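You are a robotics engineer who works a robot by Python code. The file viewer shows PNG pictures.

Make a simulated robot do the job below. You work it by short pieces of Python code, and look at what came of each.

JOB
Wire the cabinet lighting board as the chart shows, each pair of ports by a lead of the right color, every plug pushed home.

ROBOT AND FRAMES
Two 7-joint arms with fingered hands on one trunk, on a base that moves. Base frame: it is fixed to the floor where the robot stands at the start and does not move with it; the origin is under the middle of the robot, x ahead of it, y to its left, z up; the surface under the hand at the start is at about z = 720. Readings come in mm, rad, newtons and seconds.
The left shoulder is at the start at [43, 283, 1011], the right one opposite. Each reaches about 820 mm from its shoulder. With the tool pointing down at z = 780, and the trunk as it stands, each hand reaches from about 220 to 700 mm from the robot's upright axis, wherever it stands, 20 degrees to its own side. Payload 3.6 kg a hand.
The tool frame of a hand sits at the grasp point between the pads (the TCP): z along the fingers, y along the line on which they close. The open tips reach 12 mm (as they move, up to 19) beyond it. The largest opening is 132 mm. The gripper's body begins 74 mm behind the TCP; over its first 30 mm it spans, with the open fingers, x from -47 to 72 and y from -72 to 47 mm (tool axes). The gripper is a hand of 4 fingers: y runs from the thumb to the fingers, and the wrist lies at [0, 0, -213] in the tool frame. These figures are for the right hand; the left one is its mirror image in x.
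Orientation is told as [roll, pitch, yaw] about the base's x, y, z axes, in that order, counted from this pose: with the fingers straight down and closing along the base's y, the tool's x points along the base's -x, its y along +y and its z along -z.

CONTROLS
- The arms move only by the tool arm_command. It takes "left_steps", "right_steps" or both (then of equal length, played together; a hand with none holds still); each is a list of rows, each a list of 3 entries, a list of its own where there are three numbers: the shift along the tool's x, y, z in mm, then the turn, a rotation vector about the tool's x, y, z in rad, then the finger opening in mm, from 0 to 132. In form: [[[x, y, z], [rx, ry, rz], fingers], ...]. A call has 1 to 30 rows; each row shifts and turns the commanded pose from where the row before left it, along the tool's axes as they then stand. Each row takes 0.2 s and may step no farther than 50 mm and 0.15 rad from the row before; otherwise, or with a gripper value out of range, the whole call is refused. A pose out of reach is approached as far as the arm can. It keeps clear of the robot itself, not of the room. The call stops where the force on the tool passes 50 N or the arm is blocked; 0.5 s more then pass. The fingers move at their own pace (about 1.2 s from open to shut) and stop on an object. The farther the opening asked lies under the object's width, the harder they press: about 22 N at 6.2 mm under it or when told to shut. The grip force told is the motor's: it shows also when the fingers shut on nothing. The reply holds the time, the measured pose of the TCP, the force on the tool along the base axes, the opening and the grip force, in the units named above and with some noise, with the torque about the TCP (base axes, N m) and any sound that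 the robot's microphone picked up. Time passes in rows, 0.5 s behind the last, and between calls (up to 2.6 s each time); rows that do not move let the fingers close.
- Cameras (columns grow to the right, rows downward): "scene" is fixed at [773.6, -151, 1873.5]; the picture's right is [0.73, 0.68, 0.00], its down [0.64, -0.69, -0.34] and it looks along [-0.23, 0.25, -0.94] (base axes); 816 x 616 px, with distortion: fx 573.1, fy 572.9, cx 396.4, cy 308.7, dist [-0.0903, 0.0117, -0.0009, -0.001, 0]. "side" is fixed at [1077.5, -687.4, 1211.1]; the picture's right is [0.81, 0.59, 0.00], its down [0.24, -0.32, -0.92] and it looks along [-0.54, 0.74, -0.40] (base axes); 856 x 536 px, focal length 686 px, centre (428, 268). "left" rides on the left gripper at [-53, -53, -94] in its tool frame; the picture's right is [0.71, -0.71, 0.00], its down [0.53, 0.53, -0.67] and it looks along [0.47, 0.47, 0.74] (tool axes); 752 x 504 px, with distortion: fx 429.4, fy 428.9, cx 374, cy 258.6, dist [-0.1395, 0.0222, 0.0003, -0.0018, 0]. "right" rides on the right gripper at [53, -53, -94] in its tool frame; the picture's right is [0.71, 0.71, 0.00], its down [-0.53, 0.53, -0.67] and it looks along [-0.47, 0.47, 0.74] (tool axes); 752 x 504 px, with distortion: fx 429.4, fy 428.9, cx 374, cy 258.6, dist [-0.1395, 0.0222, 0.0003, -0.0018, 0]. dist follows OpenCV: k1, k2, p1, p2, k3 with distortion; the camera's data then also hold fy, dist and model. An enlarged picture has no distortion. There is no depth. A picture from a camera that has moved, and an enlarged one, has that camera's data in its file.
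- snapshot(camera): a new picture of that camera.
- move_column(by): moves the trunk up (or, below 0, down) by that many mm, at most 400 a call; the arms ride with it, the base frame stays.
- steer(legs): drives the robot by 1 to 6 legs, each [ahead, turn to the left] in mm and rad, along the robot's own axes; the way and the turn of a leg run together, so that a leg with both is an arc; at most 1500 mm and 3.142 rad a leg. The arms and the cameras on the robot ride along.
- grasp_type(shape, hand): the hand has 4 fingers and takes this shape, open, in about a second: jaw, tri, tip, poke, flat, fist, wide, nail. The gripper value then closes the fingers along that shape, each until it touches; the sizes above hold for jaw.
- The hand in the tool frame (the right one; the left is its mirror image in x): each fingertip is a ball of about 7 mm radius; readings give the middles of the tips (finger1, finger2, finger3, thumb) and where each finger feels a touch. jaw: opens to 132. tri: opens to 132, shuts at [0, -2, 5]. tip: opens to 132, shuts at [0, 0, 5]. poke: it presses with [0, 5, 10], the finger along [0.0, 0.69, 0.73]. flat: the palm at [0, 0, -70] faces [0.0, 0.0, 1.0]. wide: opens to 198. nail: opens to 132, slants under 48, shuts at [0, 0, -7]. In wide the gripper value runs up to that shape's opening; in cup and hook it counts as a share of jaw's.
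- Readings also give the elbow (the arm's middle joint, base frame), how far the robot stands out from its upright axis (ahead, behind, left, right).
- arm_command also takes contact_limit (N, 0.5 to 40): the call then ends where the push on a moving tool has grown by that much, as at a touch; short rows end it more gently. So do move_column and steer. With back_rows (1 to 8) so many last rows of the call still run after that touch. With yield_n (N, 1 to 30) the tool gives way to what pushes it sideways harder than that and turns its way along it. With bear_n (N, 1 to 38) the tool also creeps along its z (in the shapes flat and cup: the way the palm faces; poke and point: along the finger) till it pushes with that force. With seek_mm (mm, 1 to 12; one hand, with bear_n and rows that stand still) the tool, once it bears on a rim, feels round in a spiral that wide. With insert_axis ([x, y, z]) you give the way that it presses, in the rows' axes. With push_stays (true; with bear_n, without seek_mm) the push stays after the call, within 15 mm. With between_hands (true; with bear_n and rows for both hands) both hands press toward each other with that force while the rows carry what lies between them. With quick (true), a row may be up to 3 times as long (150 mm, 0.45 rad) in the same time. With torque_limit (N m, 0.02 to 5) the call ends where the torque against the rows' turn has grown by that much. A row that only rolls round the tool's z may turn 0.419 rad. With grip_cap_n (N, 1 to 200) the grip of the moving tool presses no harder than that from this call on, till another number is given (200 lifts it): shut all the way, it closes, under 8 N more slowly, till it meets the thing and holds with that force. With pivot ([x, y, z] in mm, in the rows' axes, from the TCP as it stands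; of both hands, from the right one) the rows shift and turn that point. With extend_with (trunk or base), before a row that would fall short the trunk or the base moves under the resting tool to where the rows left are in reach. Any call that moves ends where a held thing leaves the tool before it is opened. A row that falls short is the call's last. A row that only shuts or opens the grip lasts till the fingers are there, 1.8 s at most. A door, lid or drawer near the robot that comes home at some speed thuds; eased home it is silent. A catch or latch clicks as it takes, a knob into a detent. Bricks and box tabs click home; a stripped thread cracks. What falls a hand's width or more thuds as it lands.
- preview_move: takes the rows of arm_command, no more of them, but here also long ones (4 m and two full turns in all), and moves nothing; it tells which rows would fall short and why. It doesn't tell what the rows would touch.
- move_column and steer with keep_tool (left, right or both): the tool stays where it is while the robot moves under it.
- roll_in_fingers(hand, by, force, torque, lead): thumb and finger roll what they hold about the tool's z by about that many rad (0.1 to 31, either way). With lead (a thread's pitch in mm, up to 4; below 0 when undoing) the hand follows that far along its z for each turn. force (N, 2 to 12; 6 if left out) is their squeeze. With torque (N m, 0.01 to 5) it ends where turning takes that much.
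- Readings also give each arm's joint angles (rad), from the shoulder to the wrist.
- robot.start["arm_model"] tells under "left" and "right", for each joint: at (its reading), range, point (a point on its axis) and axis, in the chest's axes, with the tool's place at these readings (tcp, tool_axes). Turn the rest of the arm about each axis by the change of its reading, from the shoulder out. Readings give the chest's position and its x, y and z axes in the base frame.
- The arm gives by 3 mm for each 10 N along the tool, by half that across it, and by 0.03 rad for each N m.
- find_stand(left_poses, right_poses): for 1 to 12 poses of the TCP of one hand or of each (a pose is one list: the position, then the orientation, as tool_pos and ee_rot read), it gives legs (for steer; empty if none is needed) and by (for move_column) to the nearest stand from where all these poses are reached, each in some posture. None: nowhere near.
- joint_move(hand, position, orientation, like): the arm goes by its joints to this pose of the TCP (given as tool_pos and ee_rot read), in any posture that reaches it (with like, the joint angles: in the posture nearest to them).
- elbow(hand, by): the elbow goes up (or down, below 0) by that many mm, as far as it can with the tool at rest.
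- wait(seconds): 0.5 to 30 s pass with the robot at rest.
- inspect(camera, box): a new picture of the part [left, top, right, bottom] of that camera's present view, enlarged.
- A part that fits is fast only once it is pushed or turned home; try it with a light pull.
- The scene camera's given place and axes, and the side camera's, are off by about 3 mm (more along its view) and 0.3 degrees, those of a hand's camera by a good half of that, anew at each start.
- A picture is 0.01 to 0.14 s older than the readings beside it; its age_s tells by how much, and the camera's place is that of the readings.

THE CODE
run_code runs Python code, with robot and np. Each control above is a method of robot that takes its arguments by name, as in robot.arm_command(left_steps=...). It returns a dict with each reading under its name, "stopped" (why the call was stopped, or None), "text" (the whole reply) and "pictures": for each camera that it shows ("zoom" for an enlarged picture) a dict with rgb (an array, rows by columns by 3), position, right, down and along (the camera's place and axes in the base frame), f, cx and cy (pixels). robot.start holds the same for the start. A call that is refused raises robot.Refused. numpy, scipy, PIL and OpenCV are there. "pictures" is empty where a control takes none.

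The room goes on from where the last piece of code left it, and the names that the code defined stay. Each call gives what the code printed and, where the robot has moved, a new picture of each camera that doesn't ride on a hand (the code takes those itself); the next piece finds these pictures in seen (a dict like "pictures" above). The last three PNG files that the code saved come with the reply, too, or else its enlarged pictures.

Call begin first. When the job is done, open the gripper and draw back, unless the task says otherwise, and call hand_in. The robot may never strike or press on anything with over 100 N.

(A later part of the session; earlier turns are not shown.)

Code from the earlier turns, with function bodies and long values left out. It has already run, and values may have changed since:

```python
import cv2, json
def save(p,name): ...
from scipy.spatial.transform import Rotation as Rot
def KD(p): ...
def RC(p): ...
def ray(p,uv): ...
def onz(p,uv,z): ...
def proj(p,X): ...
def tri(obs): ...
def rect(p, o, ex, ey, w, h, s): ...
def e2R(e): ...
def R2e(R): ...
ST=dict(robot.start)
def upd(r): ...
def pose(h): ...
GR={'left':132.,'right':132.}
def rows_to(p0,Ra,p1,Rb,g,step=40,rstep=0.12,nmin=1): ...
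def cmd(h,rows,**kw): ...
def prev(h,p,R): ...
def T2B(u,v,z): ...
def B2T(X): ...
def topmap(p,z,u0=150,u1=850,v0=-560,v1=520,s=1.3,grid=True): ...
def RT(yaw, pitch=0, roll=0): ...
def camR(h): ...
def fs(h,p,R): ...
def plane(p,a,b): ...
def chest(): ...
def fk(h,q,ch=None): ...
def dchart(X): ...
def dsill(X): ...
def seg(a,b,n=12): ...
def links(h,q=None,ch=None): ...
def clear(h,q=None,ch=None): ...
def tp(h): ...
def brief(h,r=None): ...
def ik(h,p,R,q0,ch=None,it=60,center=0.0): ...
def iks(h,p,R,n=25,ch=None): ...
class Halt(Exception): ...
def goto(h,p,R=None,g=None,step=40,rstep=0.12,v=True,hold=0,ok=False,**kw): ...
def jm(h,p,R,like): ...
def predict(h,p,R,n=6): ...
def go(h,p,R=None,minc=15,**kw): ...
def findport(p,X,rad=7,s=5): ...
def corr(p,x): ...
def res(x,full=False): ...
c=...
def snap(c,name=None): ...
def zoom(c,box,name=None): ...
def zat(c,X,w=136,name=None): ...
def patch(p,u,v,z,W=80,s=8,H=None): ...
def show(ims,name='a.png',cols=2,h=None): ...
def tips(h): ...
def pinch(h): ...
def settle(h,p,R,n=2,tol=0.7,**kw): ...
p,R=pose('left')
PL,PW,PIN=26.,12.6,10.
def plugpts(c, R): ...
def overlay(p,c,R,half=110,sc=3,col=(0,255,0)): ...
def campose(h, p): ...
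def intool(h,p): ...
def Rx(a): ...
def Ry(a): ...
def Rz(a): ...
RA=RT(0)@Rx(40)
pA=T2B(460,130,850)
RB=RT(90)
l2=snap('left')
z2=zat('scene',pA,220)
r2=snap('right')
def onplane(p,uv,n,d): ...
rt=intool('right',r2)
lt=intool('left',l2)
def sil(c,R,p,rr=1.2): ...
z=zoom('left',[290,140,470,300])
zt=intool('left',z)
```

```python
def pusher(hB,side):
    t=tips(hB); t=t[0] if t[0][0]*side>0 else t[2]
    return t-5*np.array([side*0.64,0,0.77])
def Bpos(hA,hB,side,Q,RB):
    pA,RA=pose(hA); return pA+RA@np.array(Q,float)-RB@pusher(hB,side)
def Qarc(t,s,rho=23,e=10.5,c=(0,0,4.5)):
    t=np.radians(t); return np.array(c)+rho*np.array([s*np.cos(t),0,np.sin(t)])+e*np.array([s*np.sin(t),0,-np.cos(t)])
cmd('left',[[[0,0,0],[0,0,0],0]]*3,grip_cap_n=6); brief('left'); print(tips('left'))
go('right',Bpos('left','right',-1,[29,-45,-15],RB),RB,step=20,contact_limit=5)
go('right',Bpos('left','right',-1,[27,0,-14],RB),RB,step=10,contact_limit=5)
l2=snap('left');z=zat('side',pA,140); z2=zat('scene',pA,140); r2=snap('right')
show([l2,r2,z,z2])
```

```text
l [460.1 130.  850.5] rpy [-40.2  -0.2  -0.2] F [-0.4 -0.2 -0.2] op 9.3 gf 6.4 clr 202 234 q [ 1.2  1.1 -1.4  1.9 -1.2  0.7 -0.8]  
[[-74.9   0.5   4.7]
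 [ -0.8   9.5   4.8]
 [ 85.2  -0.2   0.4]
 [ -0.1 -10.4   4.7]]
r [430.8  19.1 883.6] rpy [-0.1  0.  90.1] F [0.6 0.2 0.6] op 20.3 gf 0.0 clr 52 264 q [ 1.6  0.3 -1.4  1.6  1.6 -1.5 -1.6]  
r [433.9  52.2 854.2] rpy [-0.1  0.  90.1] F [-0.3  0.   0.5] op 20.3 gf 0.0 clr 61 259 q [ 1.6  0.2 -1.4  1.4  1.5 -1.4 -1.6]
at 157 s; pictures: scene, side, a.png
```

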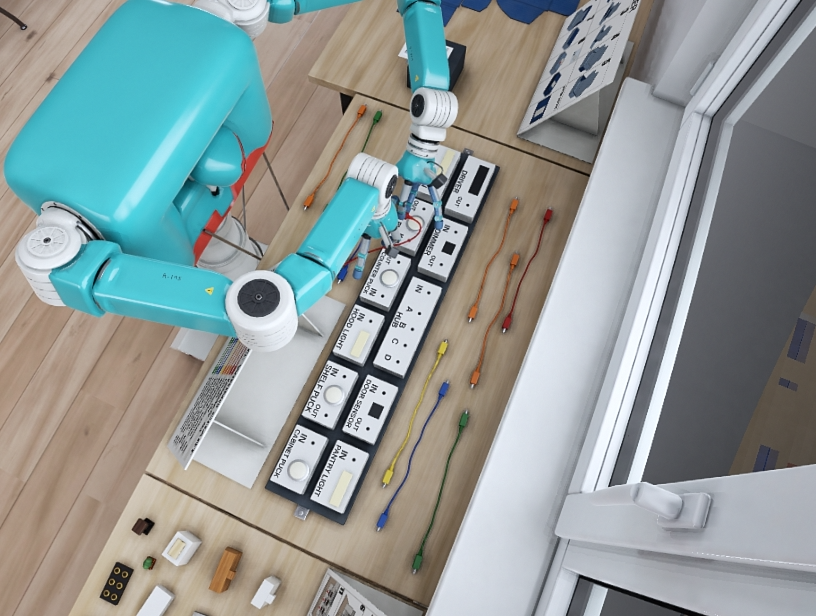

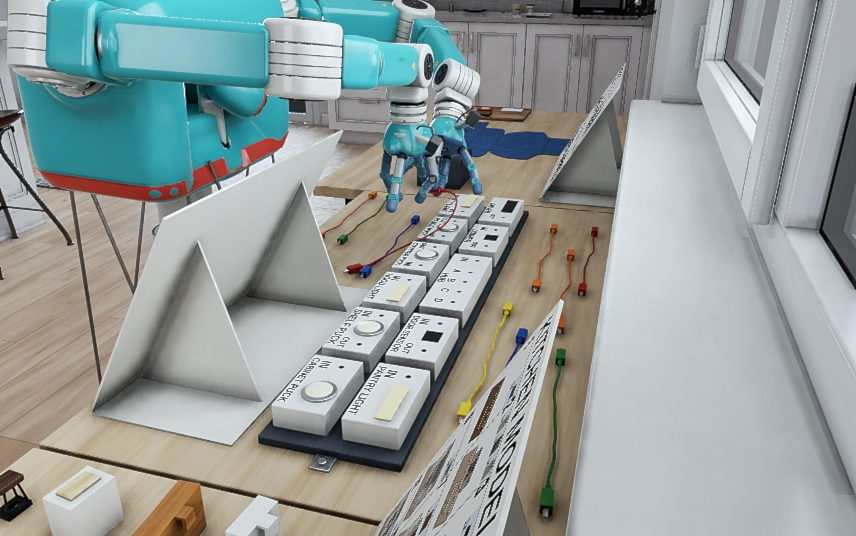

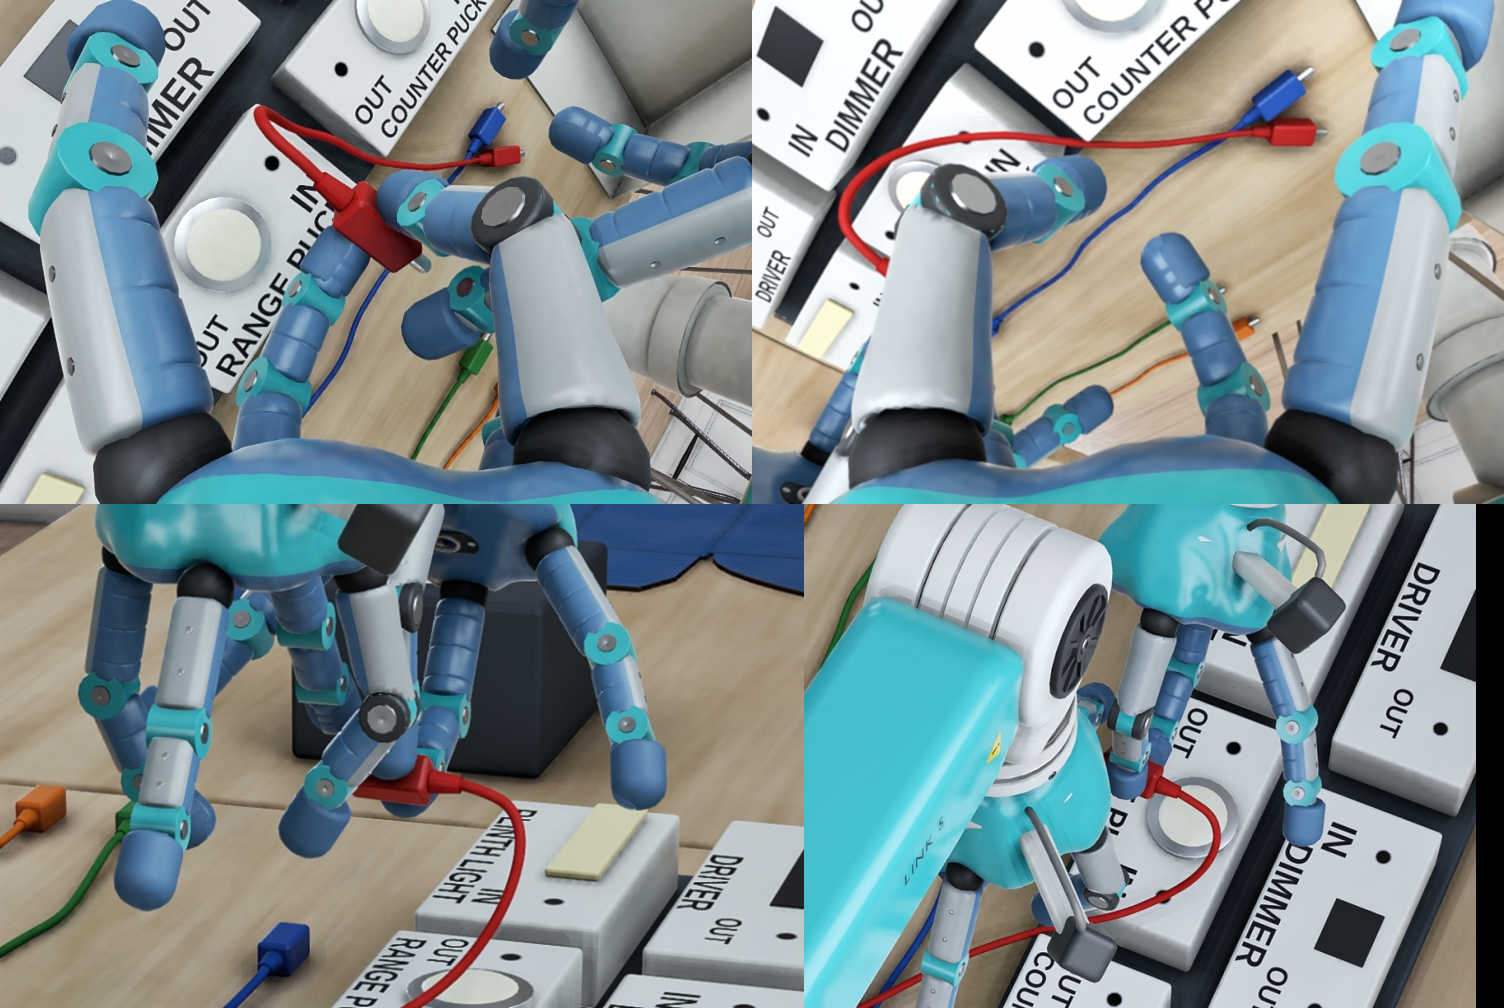

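```python
ims=[]
def crop(p,b=(250,90,520,400)): return p['rgb'][b[1]:b[3],b[0]:b[2]]
for t in(0,15,30,45):
    goto('right',Bpos('left','right',-1,Qarc(t,1),RB),RB,step=4,hold=1,v=False)
    print(t,ST['left_contact_force'],ST['right_contact_force'],ST['right_touch'],tips('right')[2],ST['left_touch'],ST['left_opening'])
    ims.append(crop(snap('left')))
show(ims,cols=4,h=500)
```

```text
Traceback (most recent call last):
  File "code30", line 6, in <module>
    print(t,ST['left_contact_force'],ST['right_contact_force'],ST['right_touch'],tips('right')[2],ST['left_touch'],ST['left_opening'])
                                                               ~~^^^^^^^^^^^^^^^
KeyError: 'right_touch'
at 158 s; pictures: scene, side
```

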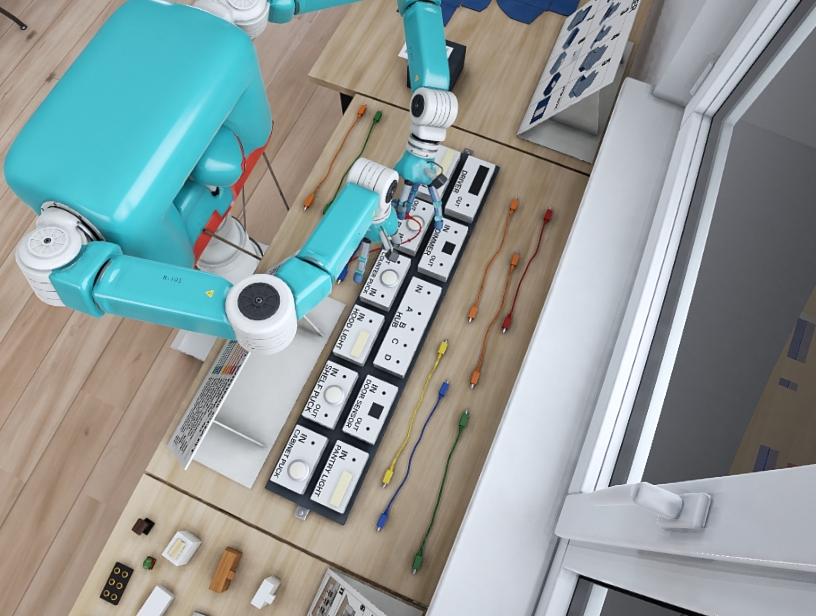

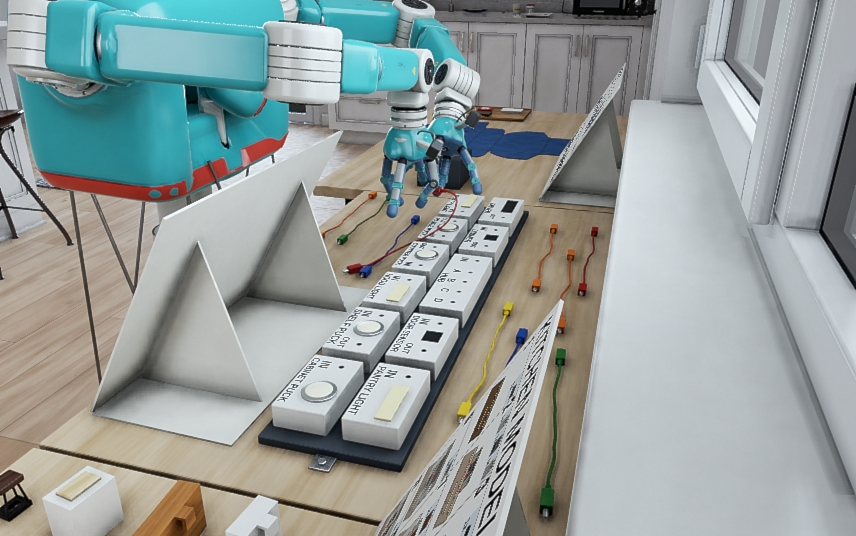

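```python
def upd(r):
    for k in('left_touch','right_touch'): ST[k]=None
    for k,v in r.items():
        if k not in('pictures',): ST[k]=v
    return r
ims=[crop(snap('left'))]
for t in(15,30,45):
    goto('right',Bpos('left','right',-1,Qarc(t,1),RB),RB,step=4,hold=1,v=False)
    print(t,ST['left_contact_force'],ST['right_contact_force'],ST['right_touch'],tips('right')[2],ST['left_touch'],ST['left_opening'])
    ims.append(crop(snap('left')))
show(ims,cols=4,h=500)
```

```text
15 [-0.6, -0.3, 0.7] [0.1, 0.9, 0.0] None [-93.6   0.5  -5.2] [None, [-0.5, 7.6, 5.9], None, [0.1, -5.9, 5.2]] 10.2
30 [0.2, -0.9, -0.4] [-0.3, 0.8, 0.4] [None, None, [-91.0, -1.8, -11.2], None] [-98.5  -0.3 -11.2] [None, [-0.1, 7.4, 5.2], None, [-0.3, -5.8, 5.6]] 10.2
45 [1.2, -0.4, 0.0] [-0.6, 0.4, 0.1] None [-95.4  -0.1  -9.4] [None, [0.1, 7.7, 4.5], None, [0.4, -6.0, 2.6]] 10.1
at 161 s; pictures: scene, side, a.png
```

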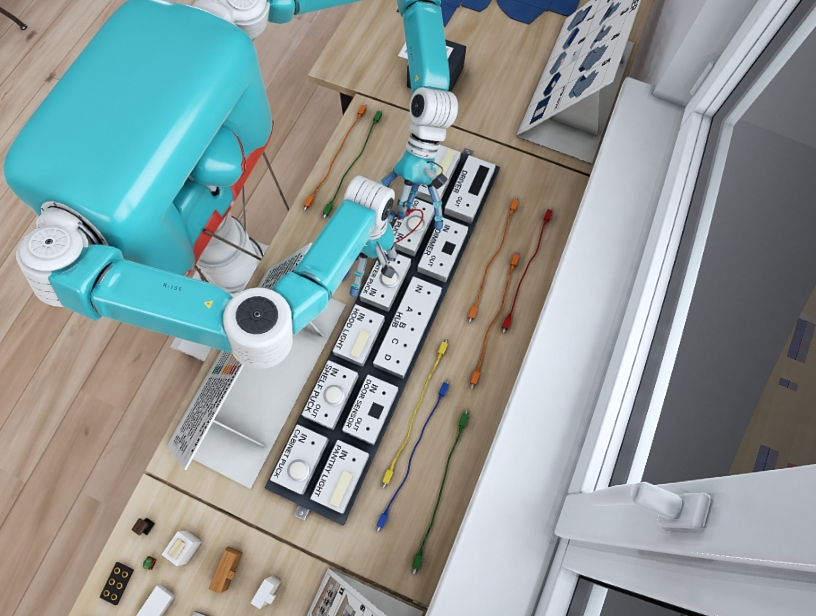

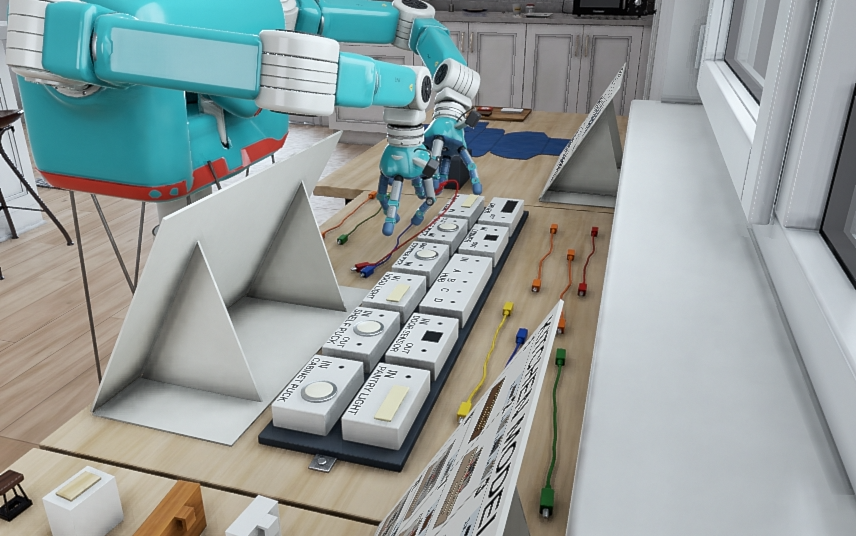

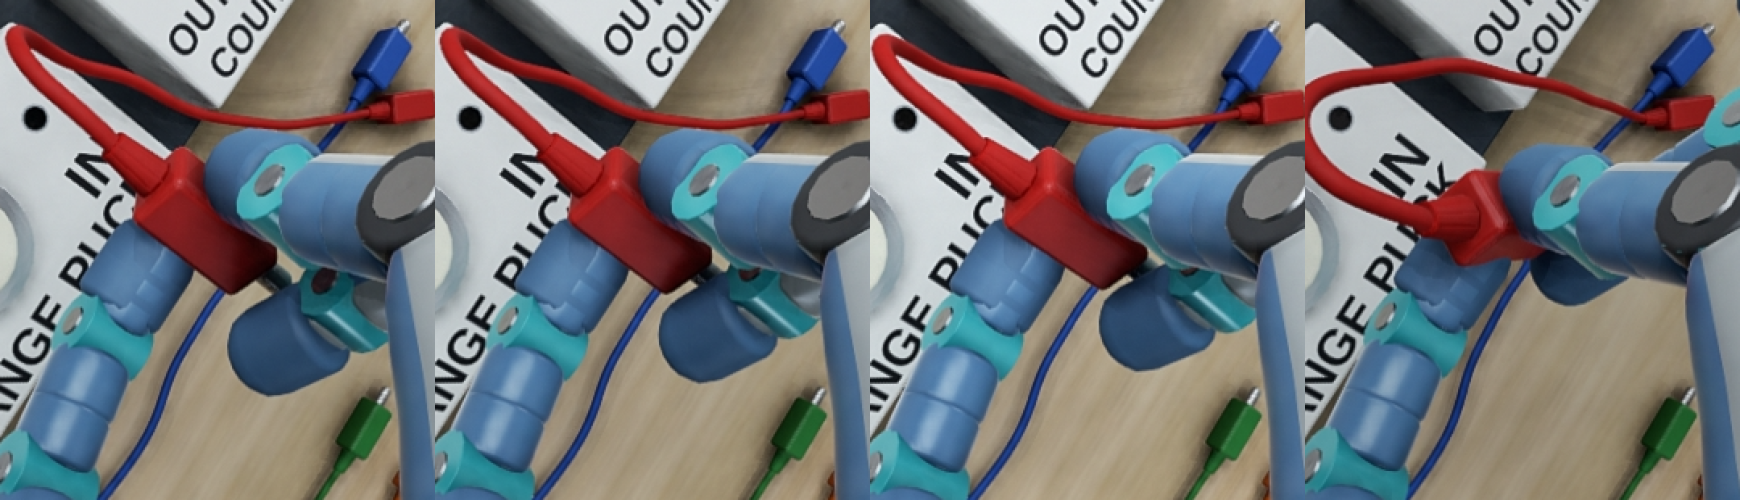

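```python
ims=[]
for t in(60,75,88):
    goto('right',Bpos('left','right',-1,Qarc(t,1),RB),RB,step=4,hold=1,v=False)
    print(t,ST['left_contact_force'],ST['right_contact_force'],ST['right_touch'],tips('right')[2],ST['left_touch'],ST['left_opening'])
    l2=snap('left');ims.append(crop(l2))
z=zat('side',pA,100); z2=zat('scene',pA,100)
show(ims,cols=4,h=500); show([z,z2],'b.png')
```

```text
60 [0.5, 0.9, 0.0] [-1.1, -0.2, -0.1] [None, None, [-90.0, -5.3, -11.0], None] [-92.2   0.   -6.4] [None, [0.0, 7.6, 3.8], None, [-0.4, -5.7, 3.0]] 10.0
75 [-0.1, -0.3, 1.4] [-0.7, -0.3, -0.4] [None, None, [-90.5, -0.3, -19.9], None] [-95.9   0.   -7.8] [None, [0.5, 6.5, 4.1], None, [-0.1, -5.6, 3.2]] 10.0
88 [1.2, -0.4, 2.2] [-1.2, 0.0, -1.8] [None, None, [-99.6, -2.0, -15.8], None] [-96.9   0.1 -10.1] [None, [-0.1, 4.7, 3.8], None, [0.1, -8.1, 4.2]] 8.7
at 165 s; pictures: scene, side, a.png, b.png
```

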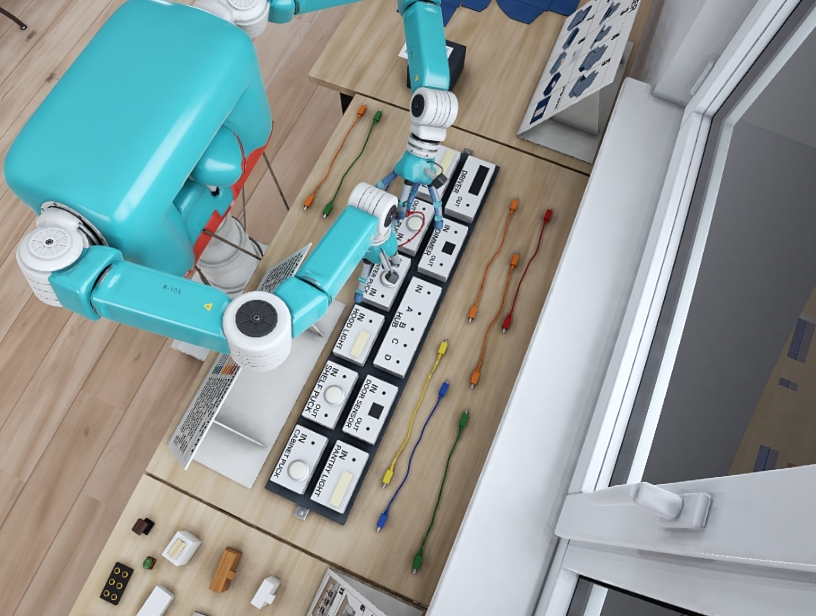

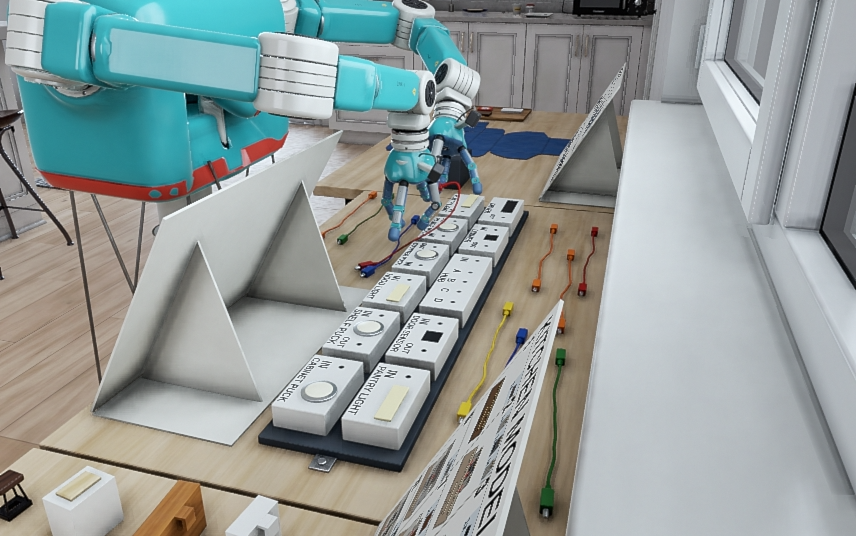

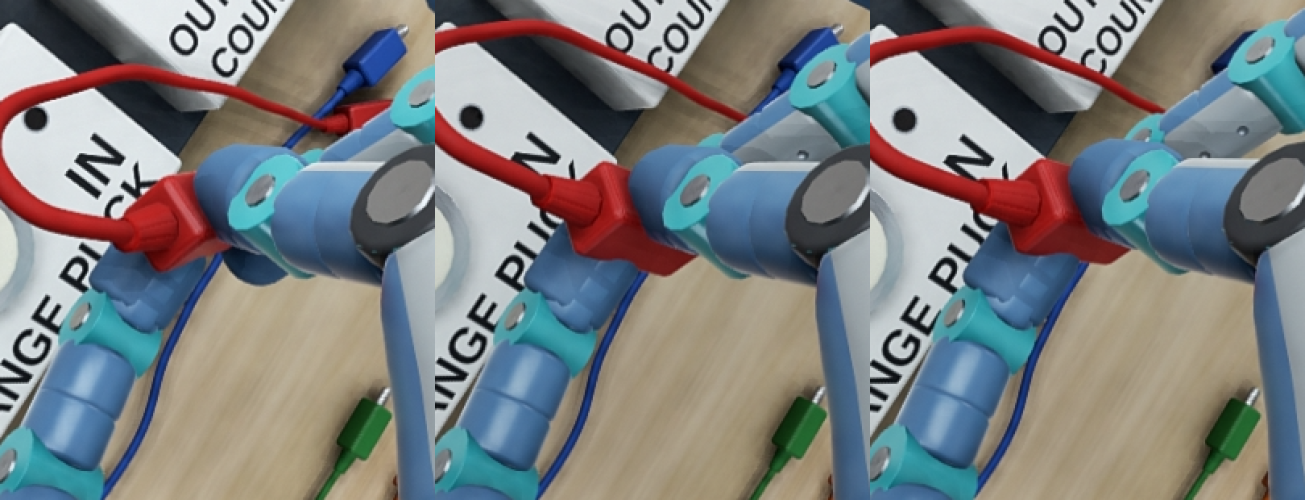

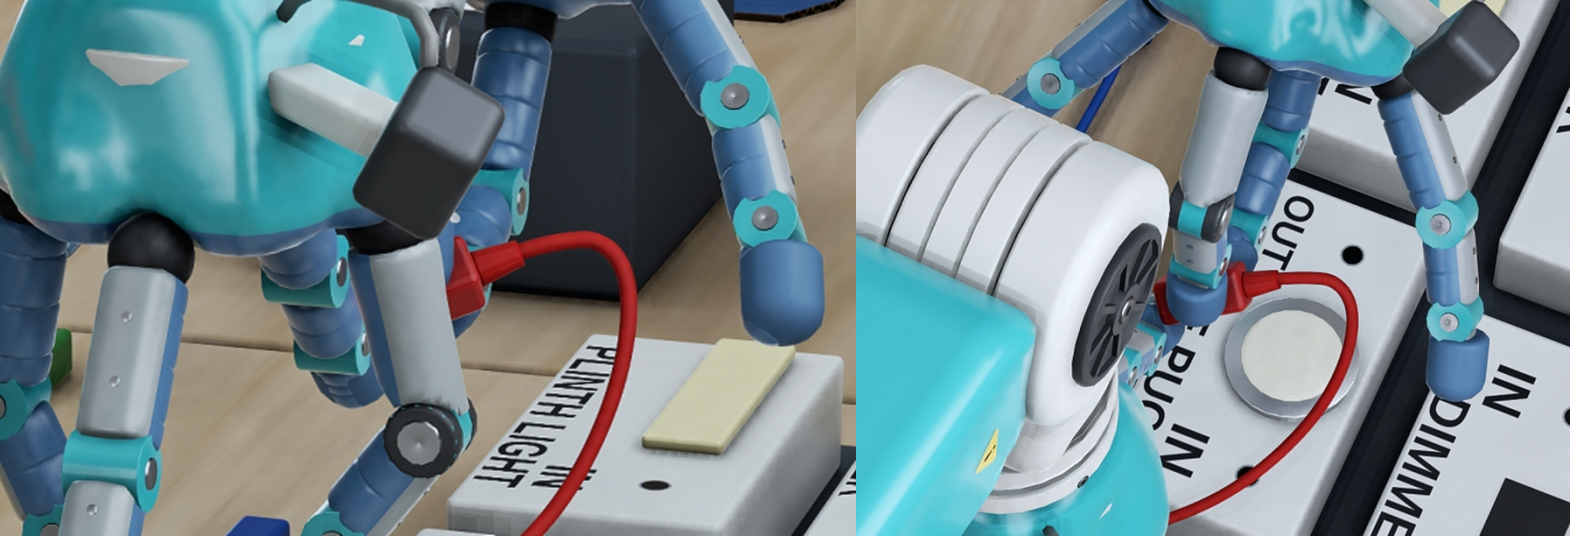

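```python
cmd('left',[[[0,0,0],[0,0,0],0]]*2,grip_cap_n=12)
goto('right',Bpos('left','right',-1,[14,-5,40],RB),RB,step=5,v=False)
go('right',Bpos('left','right',-1,[30,-60,45],RB),RB,step=20)
go('right',T2B(490,-120,900),RB,step=30)
l2=snap('left');z=zat('side',pA,80); z2=zat('scene',pA,80)
print(tips('left'),ST['left_touch'])
pa,Ra=pose('left')
def Pt(x,z,t,s=1,roll=0,yaw=0,y=0):
    # plug pose in the tool frame; t = angle of the pin from s*x toward +z
    R=(np.eye(3) if s>0 else Rz(180))@Rz(yaw)@Ry(-t)@Rx(roll); return np.array([x,y,z],float),R
c,R=Pt(3,5,30)
show([overlay(intool('left',l2),c,R,half=80,sc=4),overlay(z,pa+Ra@c,Ra@R,half=200,sc=1.6),overlay(z2,pa+Ra@c,Ra@R,half=160,sc=2)],cols=3)
```

```text
Traceback (most recent call last):
  File "code33", line 4, in <module>
    go('right',Bpos('left','right',-1,[30,-60,45],RB),RB,step=20)
    ~~^^^^^^^^^^^^^^^^^^^^^^^^^^^^^^^^^^^^^^^^^^^^^^^^^^^^^^^^^^^
  File "code20", line 12, in go
    if min(m)<minc: raise Halt(f'clearance {m} e {e} q {q}')
                    ^^^^^^^^^^^^^^^^^^^^^^^^^^^^^^^^^^^^^^^^
Halt: clearance [14, 250] e 0.0003563193338834893 q [ 1.5  0.5 -1.5  1.7  1.5 -1.4 -1.6]
at 168 s; pictures: scene, side
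```

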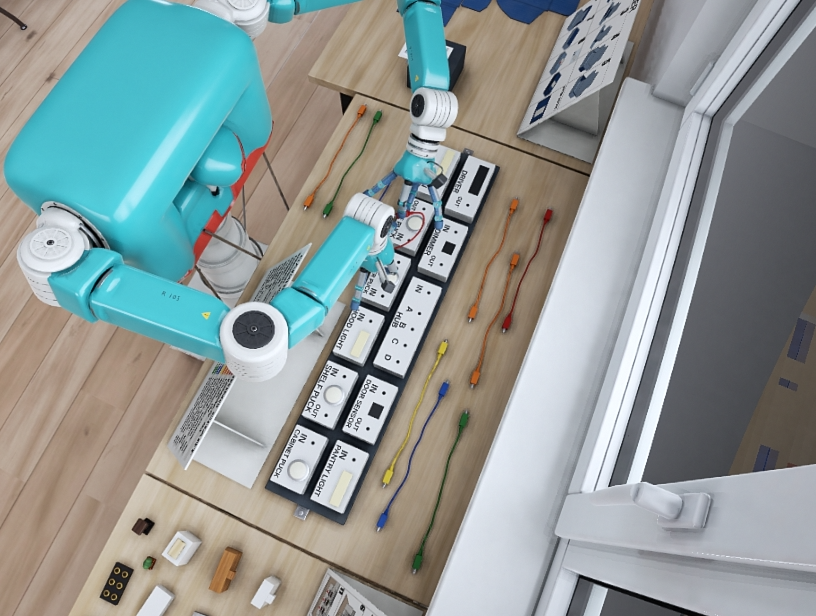

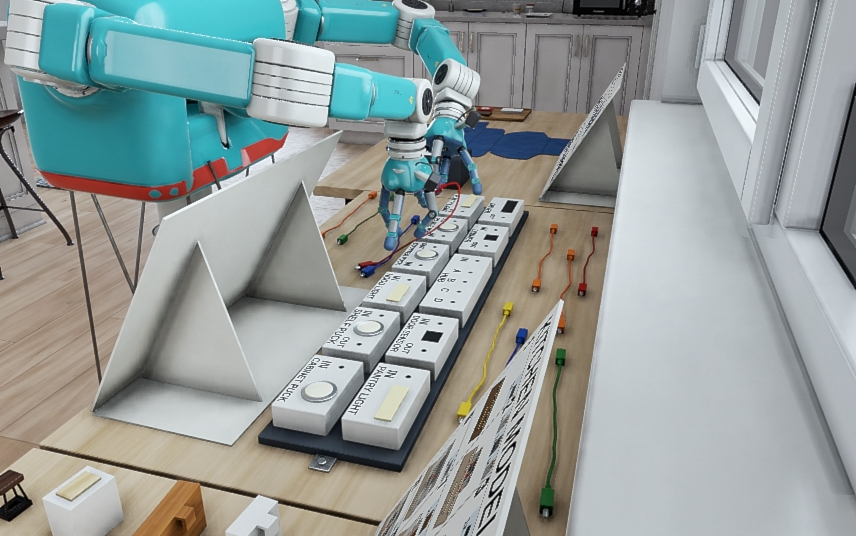

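```python
go('right',pose('right')[0]+T2B(10,-25,5),RB,step=20)
go('right',T2B(520,-120,900),RB,step=30)
l2=snap('left');z=zat('side',pA,80); z2=zat('scene',pA,80)
print(tips('left'),ST['left_touch'])
pa,Ra=pose('left')
def Pt(x,z,t,s=1,roll=0,yaw=0,y=0):
    # plug pose in the tool frame; t = angle of the pin from s*x toward +z
    R=(np.eye(3) if s>0 else Rz(180))@Rz(yaw)@Ry(-t)@Rx(roll); return np.array([x,y,z],float),R
c,R=Pt(3,5,30)
show([overlay(intool('left',l2),c,R,half=80,sc=4),overlay(z,pa+Ra@c,Ra@R,half=200,sc=1.6),overlay(z2,pa+Ra@c,Ra@R,half=160,sc=2)],cols=3)
```

```text
r [454.9 -18.  815.1] rpy [ 0.1 -0.4 89.9] F [ 0.3 -0.4 -0.5] op 20.4 gf 0.0 clr 45 237 q [ 1.5  0.4 -1.5  1.6  1.5 -1.4 -1.7]  
r [ 520.6 -119.9  900.6] rpy [-0.1  0.  89.8] F [ 0.2 -0.5 -1.2] op 20.4 gf 0.1 clr 95 180 q [ 1.5  0.7 -1.4  1.6  1.6 -1.5 -1.9]  
[[-74.9   0.5   4.7]
 [ -0.2   6.7   3.6]
 [ 85.2  -0.2   0.4]
 [ -0.2  -7.3   3.9]] [None, [-0.6, 6.0, 5.4], None, [-0.5, -6.9, 3.5]]
at 171 s; pictures: scene, side, a.png
```

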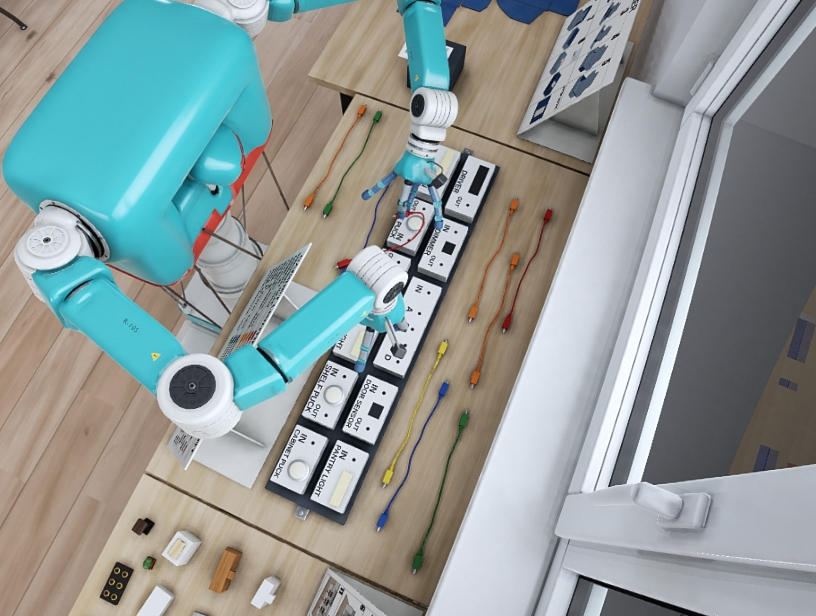

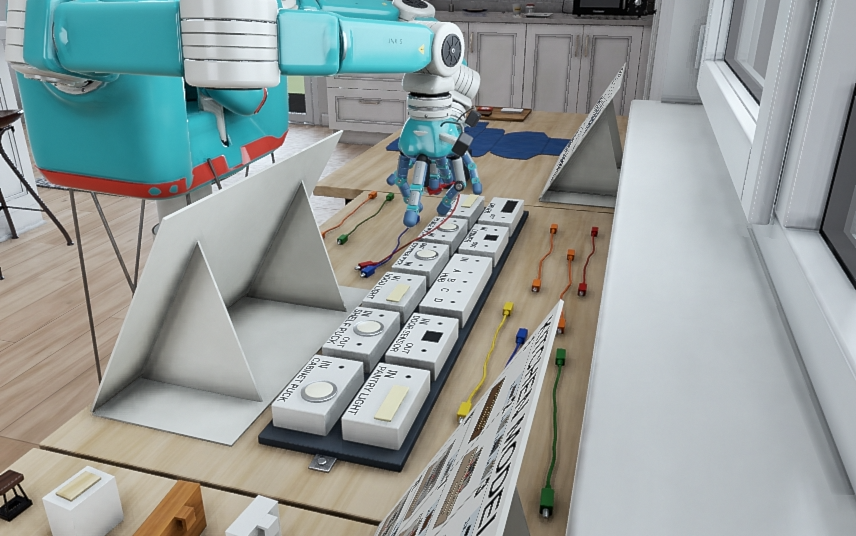

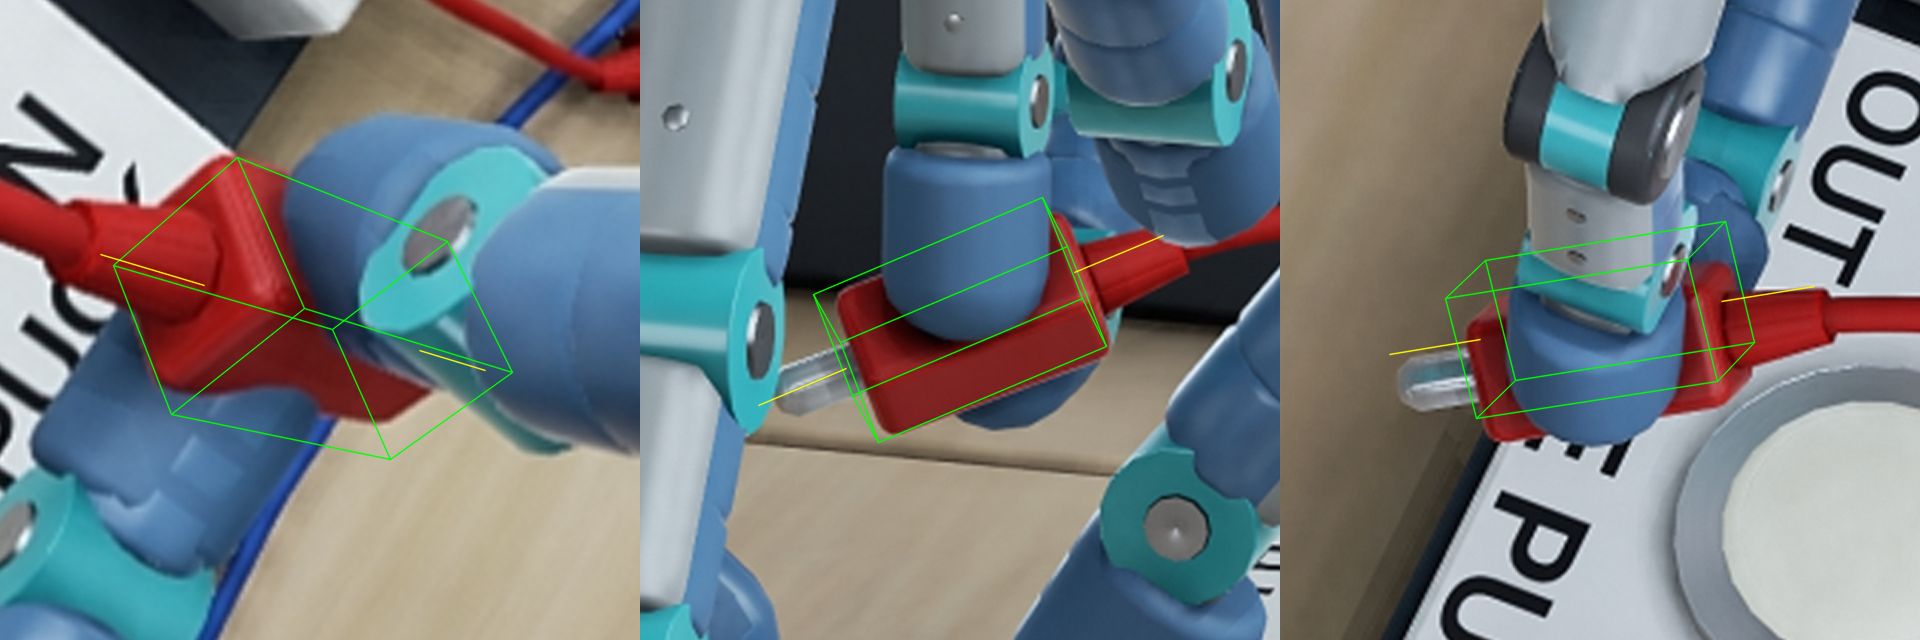

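```python
go('right',T2B(560,-200,1000),RB,step=40)
go('right',T2B(470,-400,1090),RB,step=40)
go('left',T2B(440,150,840),RT(-55),step=20,hold=1)
pa,Ra=pose('left'); z=zat('side',pa,70); l2=snap('left');print(tips('left'),ST['left_touch'],ST['left_opening'])
c,R=Pt(1.5,7.5,28)
def marks(im,p,X,m,half,sc):
    for x in proj(p,np.atleast_2d(X)).reshape(-1,2): cv2.circle(im,tuple(np.round((x-m+half)*sc).astype(int).tolist()),4,(255,0,255),-1)
    return im
im=overlay(z,pa+Ra@c,Ra@R,half=240,sc=1.5); marks(im,z,pa+tips('left')[[1,3]]@Ra.T,proj(z,pa+Ra@c),240,1.5)
show([im,overlay(intool('left',l2),c,R,half=80,sc=4)])
```

```text
r [ 558.8 -199.6  999.1] rpy [ 0.4 -0.  90.4] F [0.5 0.3 0.5] op 20.4 gf 0.2 clr 139 185 q [ 1.7  0.9 -1.3  1.4  1.8 -1.6 -2.2]  
r [ 468.3 -399.6 1090.2] rpy [-0.5  0.3 89.9] F [ 0.3 -0.3  0.5] op 20.4 gf 0.1 clr 128 306 q [ 1.6  1.5 -1.2  1.7  1.9 -1.8 -2.5]  
l [440.4 150.  840.4] rpy [ -0.3  -0.1 -55.1] F [ 0.4 -0.6 -0.4] op 6.9 gf 11.9 clr 117 288 q [ 1.5  0.9 -1.6  2.  -1.6  1.2 -1.2]  
[[-74.9   0.5   4.7]
 [ -0.2   6.7   3.6]
 [ 85.2  -0.2   0.4]
 [ -0.2  -7.3   3.9]] [None, [-0.2, 5.9, 4.6], None, [-0.2, -7.4, 4.9]] 6.9
at 176 s; pictures: scene, side, a.png
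```

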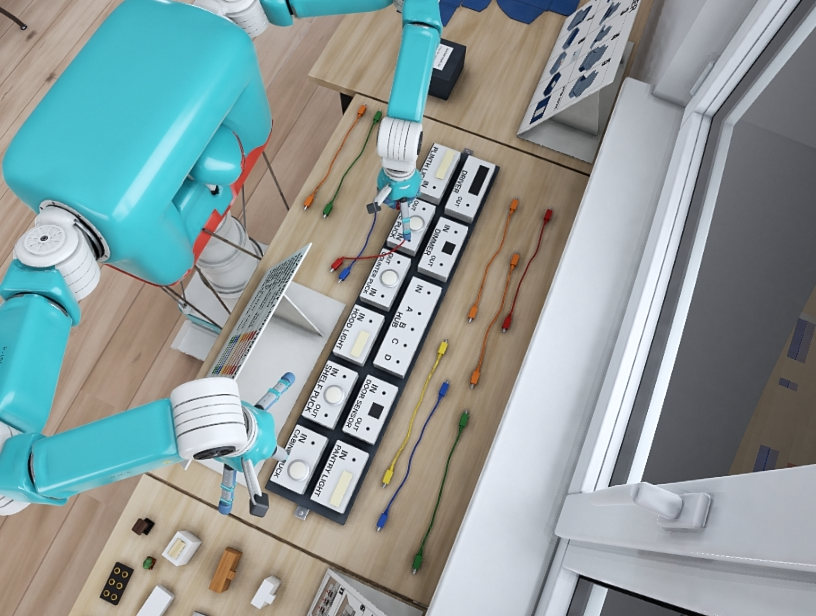

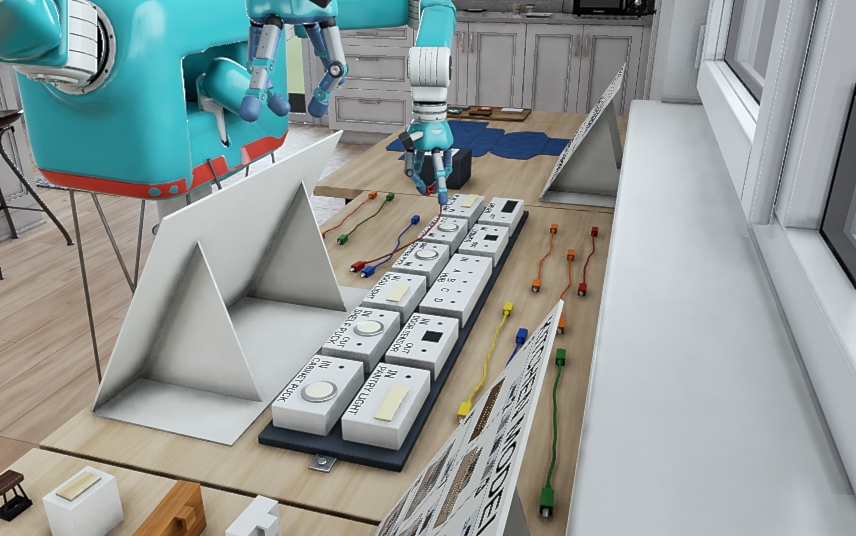

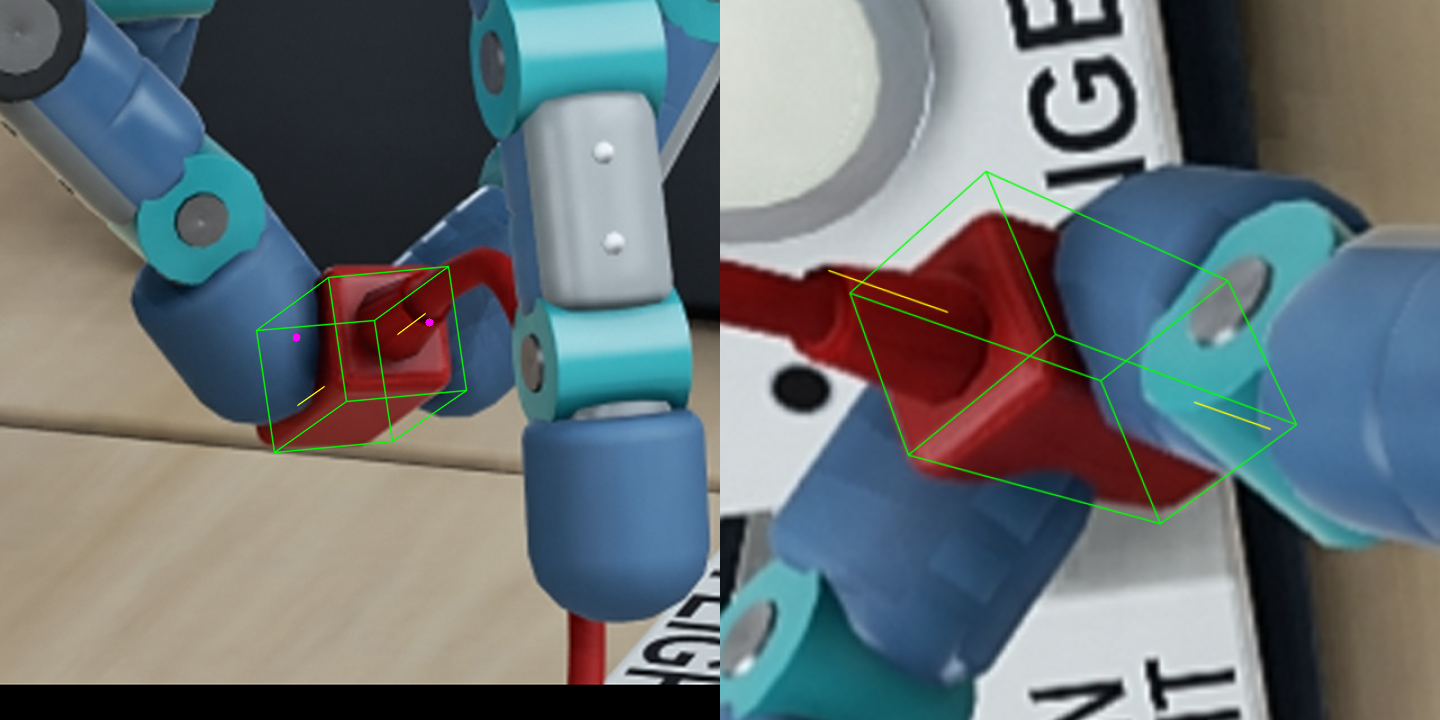

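```python
go('left',T2B(345,250,820),RT(-90),step=25)
go('left',T2B(338,280,760),RT(-90),step=15,hold=1)
ims=[]
for cap in(12,200,200,4,4,200):
    cmd('left',[[[0,0,0],[0,0,0],0]]*6,grip_cap_n=cap)
    print(cap,ST['left_opening'],ST['left_grasp_force'],tips('left')[[1,3]].ravel(),ST['left_touch'])
    ims.append(crop(snap('left'),(290,130,470,310)))
show(ims,cols=3,h=450)
```

```text
l [343.5 249.4 821. ] rpy [  0.1  -0.1 -89.8] F [-0.3  0.  -0.3] op 6.9 gf 12.2 clr 227 385 q [ 1.4  1.3 -1.7  2.4 -1.8  1.2 -1.7]  
l [339.9 280.  759.9] rpy [ -0.1  -0.1 -90.1] F [-0.1  0.1  0.5] op 6.9 gf 12.4 clr 255 390 q [ 1.3  1.3 -1.8  2.3 -2.   1.  -1.7]  
12 6.9 12.4 [-0.2  6.7  3.6 -0.2 -7.3  3.9] [None, [0.3, 6.4, 5.3], None, [0.0, -6.6, 3.8]]
200 7.2 22.2 [-0.2  6.7  3.6 -0.4 -7.3  2.8] [None, [0.5, 5.9, 6.1], None, [0.3, -6.3, 4.3]]
200 7.2 22.0 [-0.2  6.7  3.6 -0.4 -7.3  2.8] [None, [0.3, 6.5, 6.4], None, [-0.3, -7.4, 4.0]]
4 6.6 4.0 [-0.2  6.7  3.6  0.4 -9.   4.6] [None, [0.1, 5.1, 3.7], None, [0.2, -8.5, 5.1]]
4 6.5 4.3 [-0.2  6.7  3.6  0.4 -9.   4.6] [None, [-0.1, 5.8, 4.4], None, [0.6, -7.7, 6.1]]
200 6.7 21.9 [-0.2  6.7  3.6  0.3 -7.3  1.8] [None, [0.2, 6.4, 6.4], None, [-0.3, -5.4, 3.8]]
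at 188 s; pictures: scene, side, a.png
```

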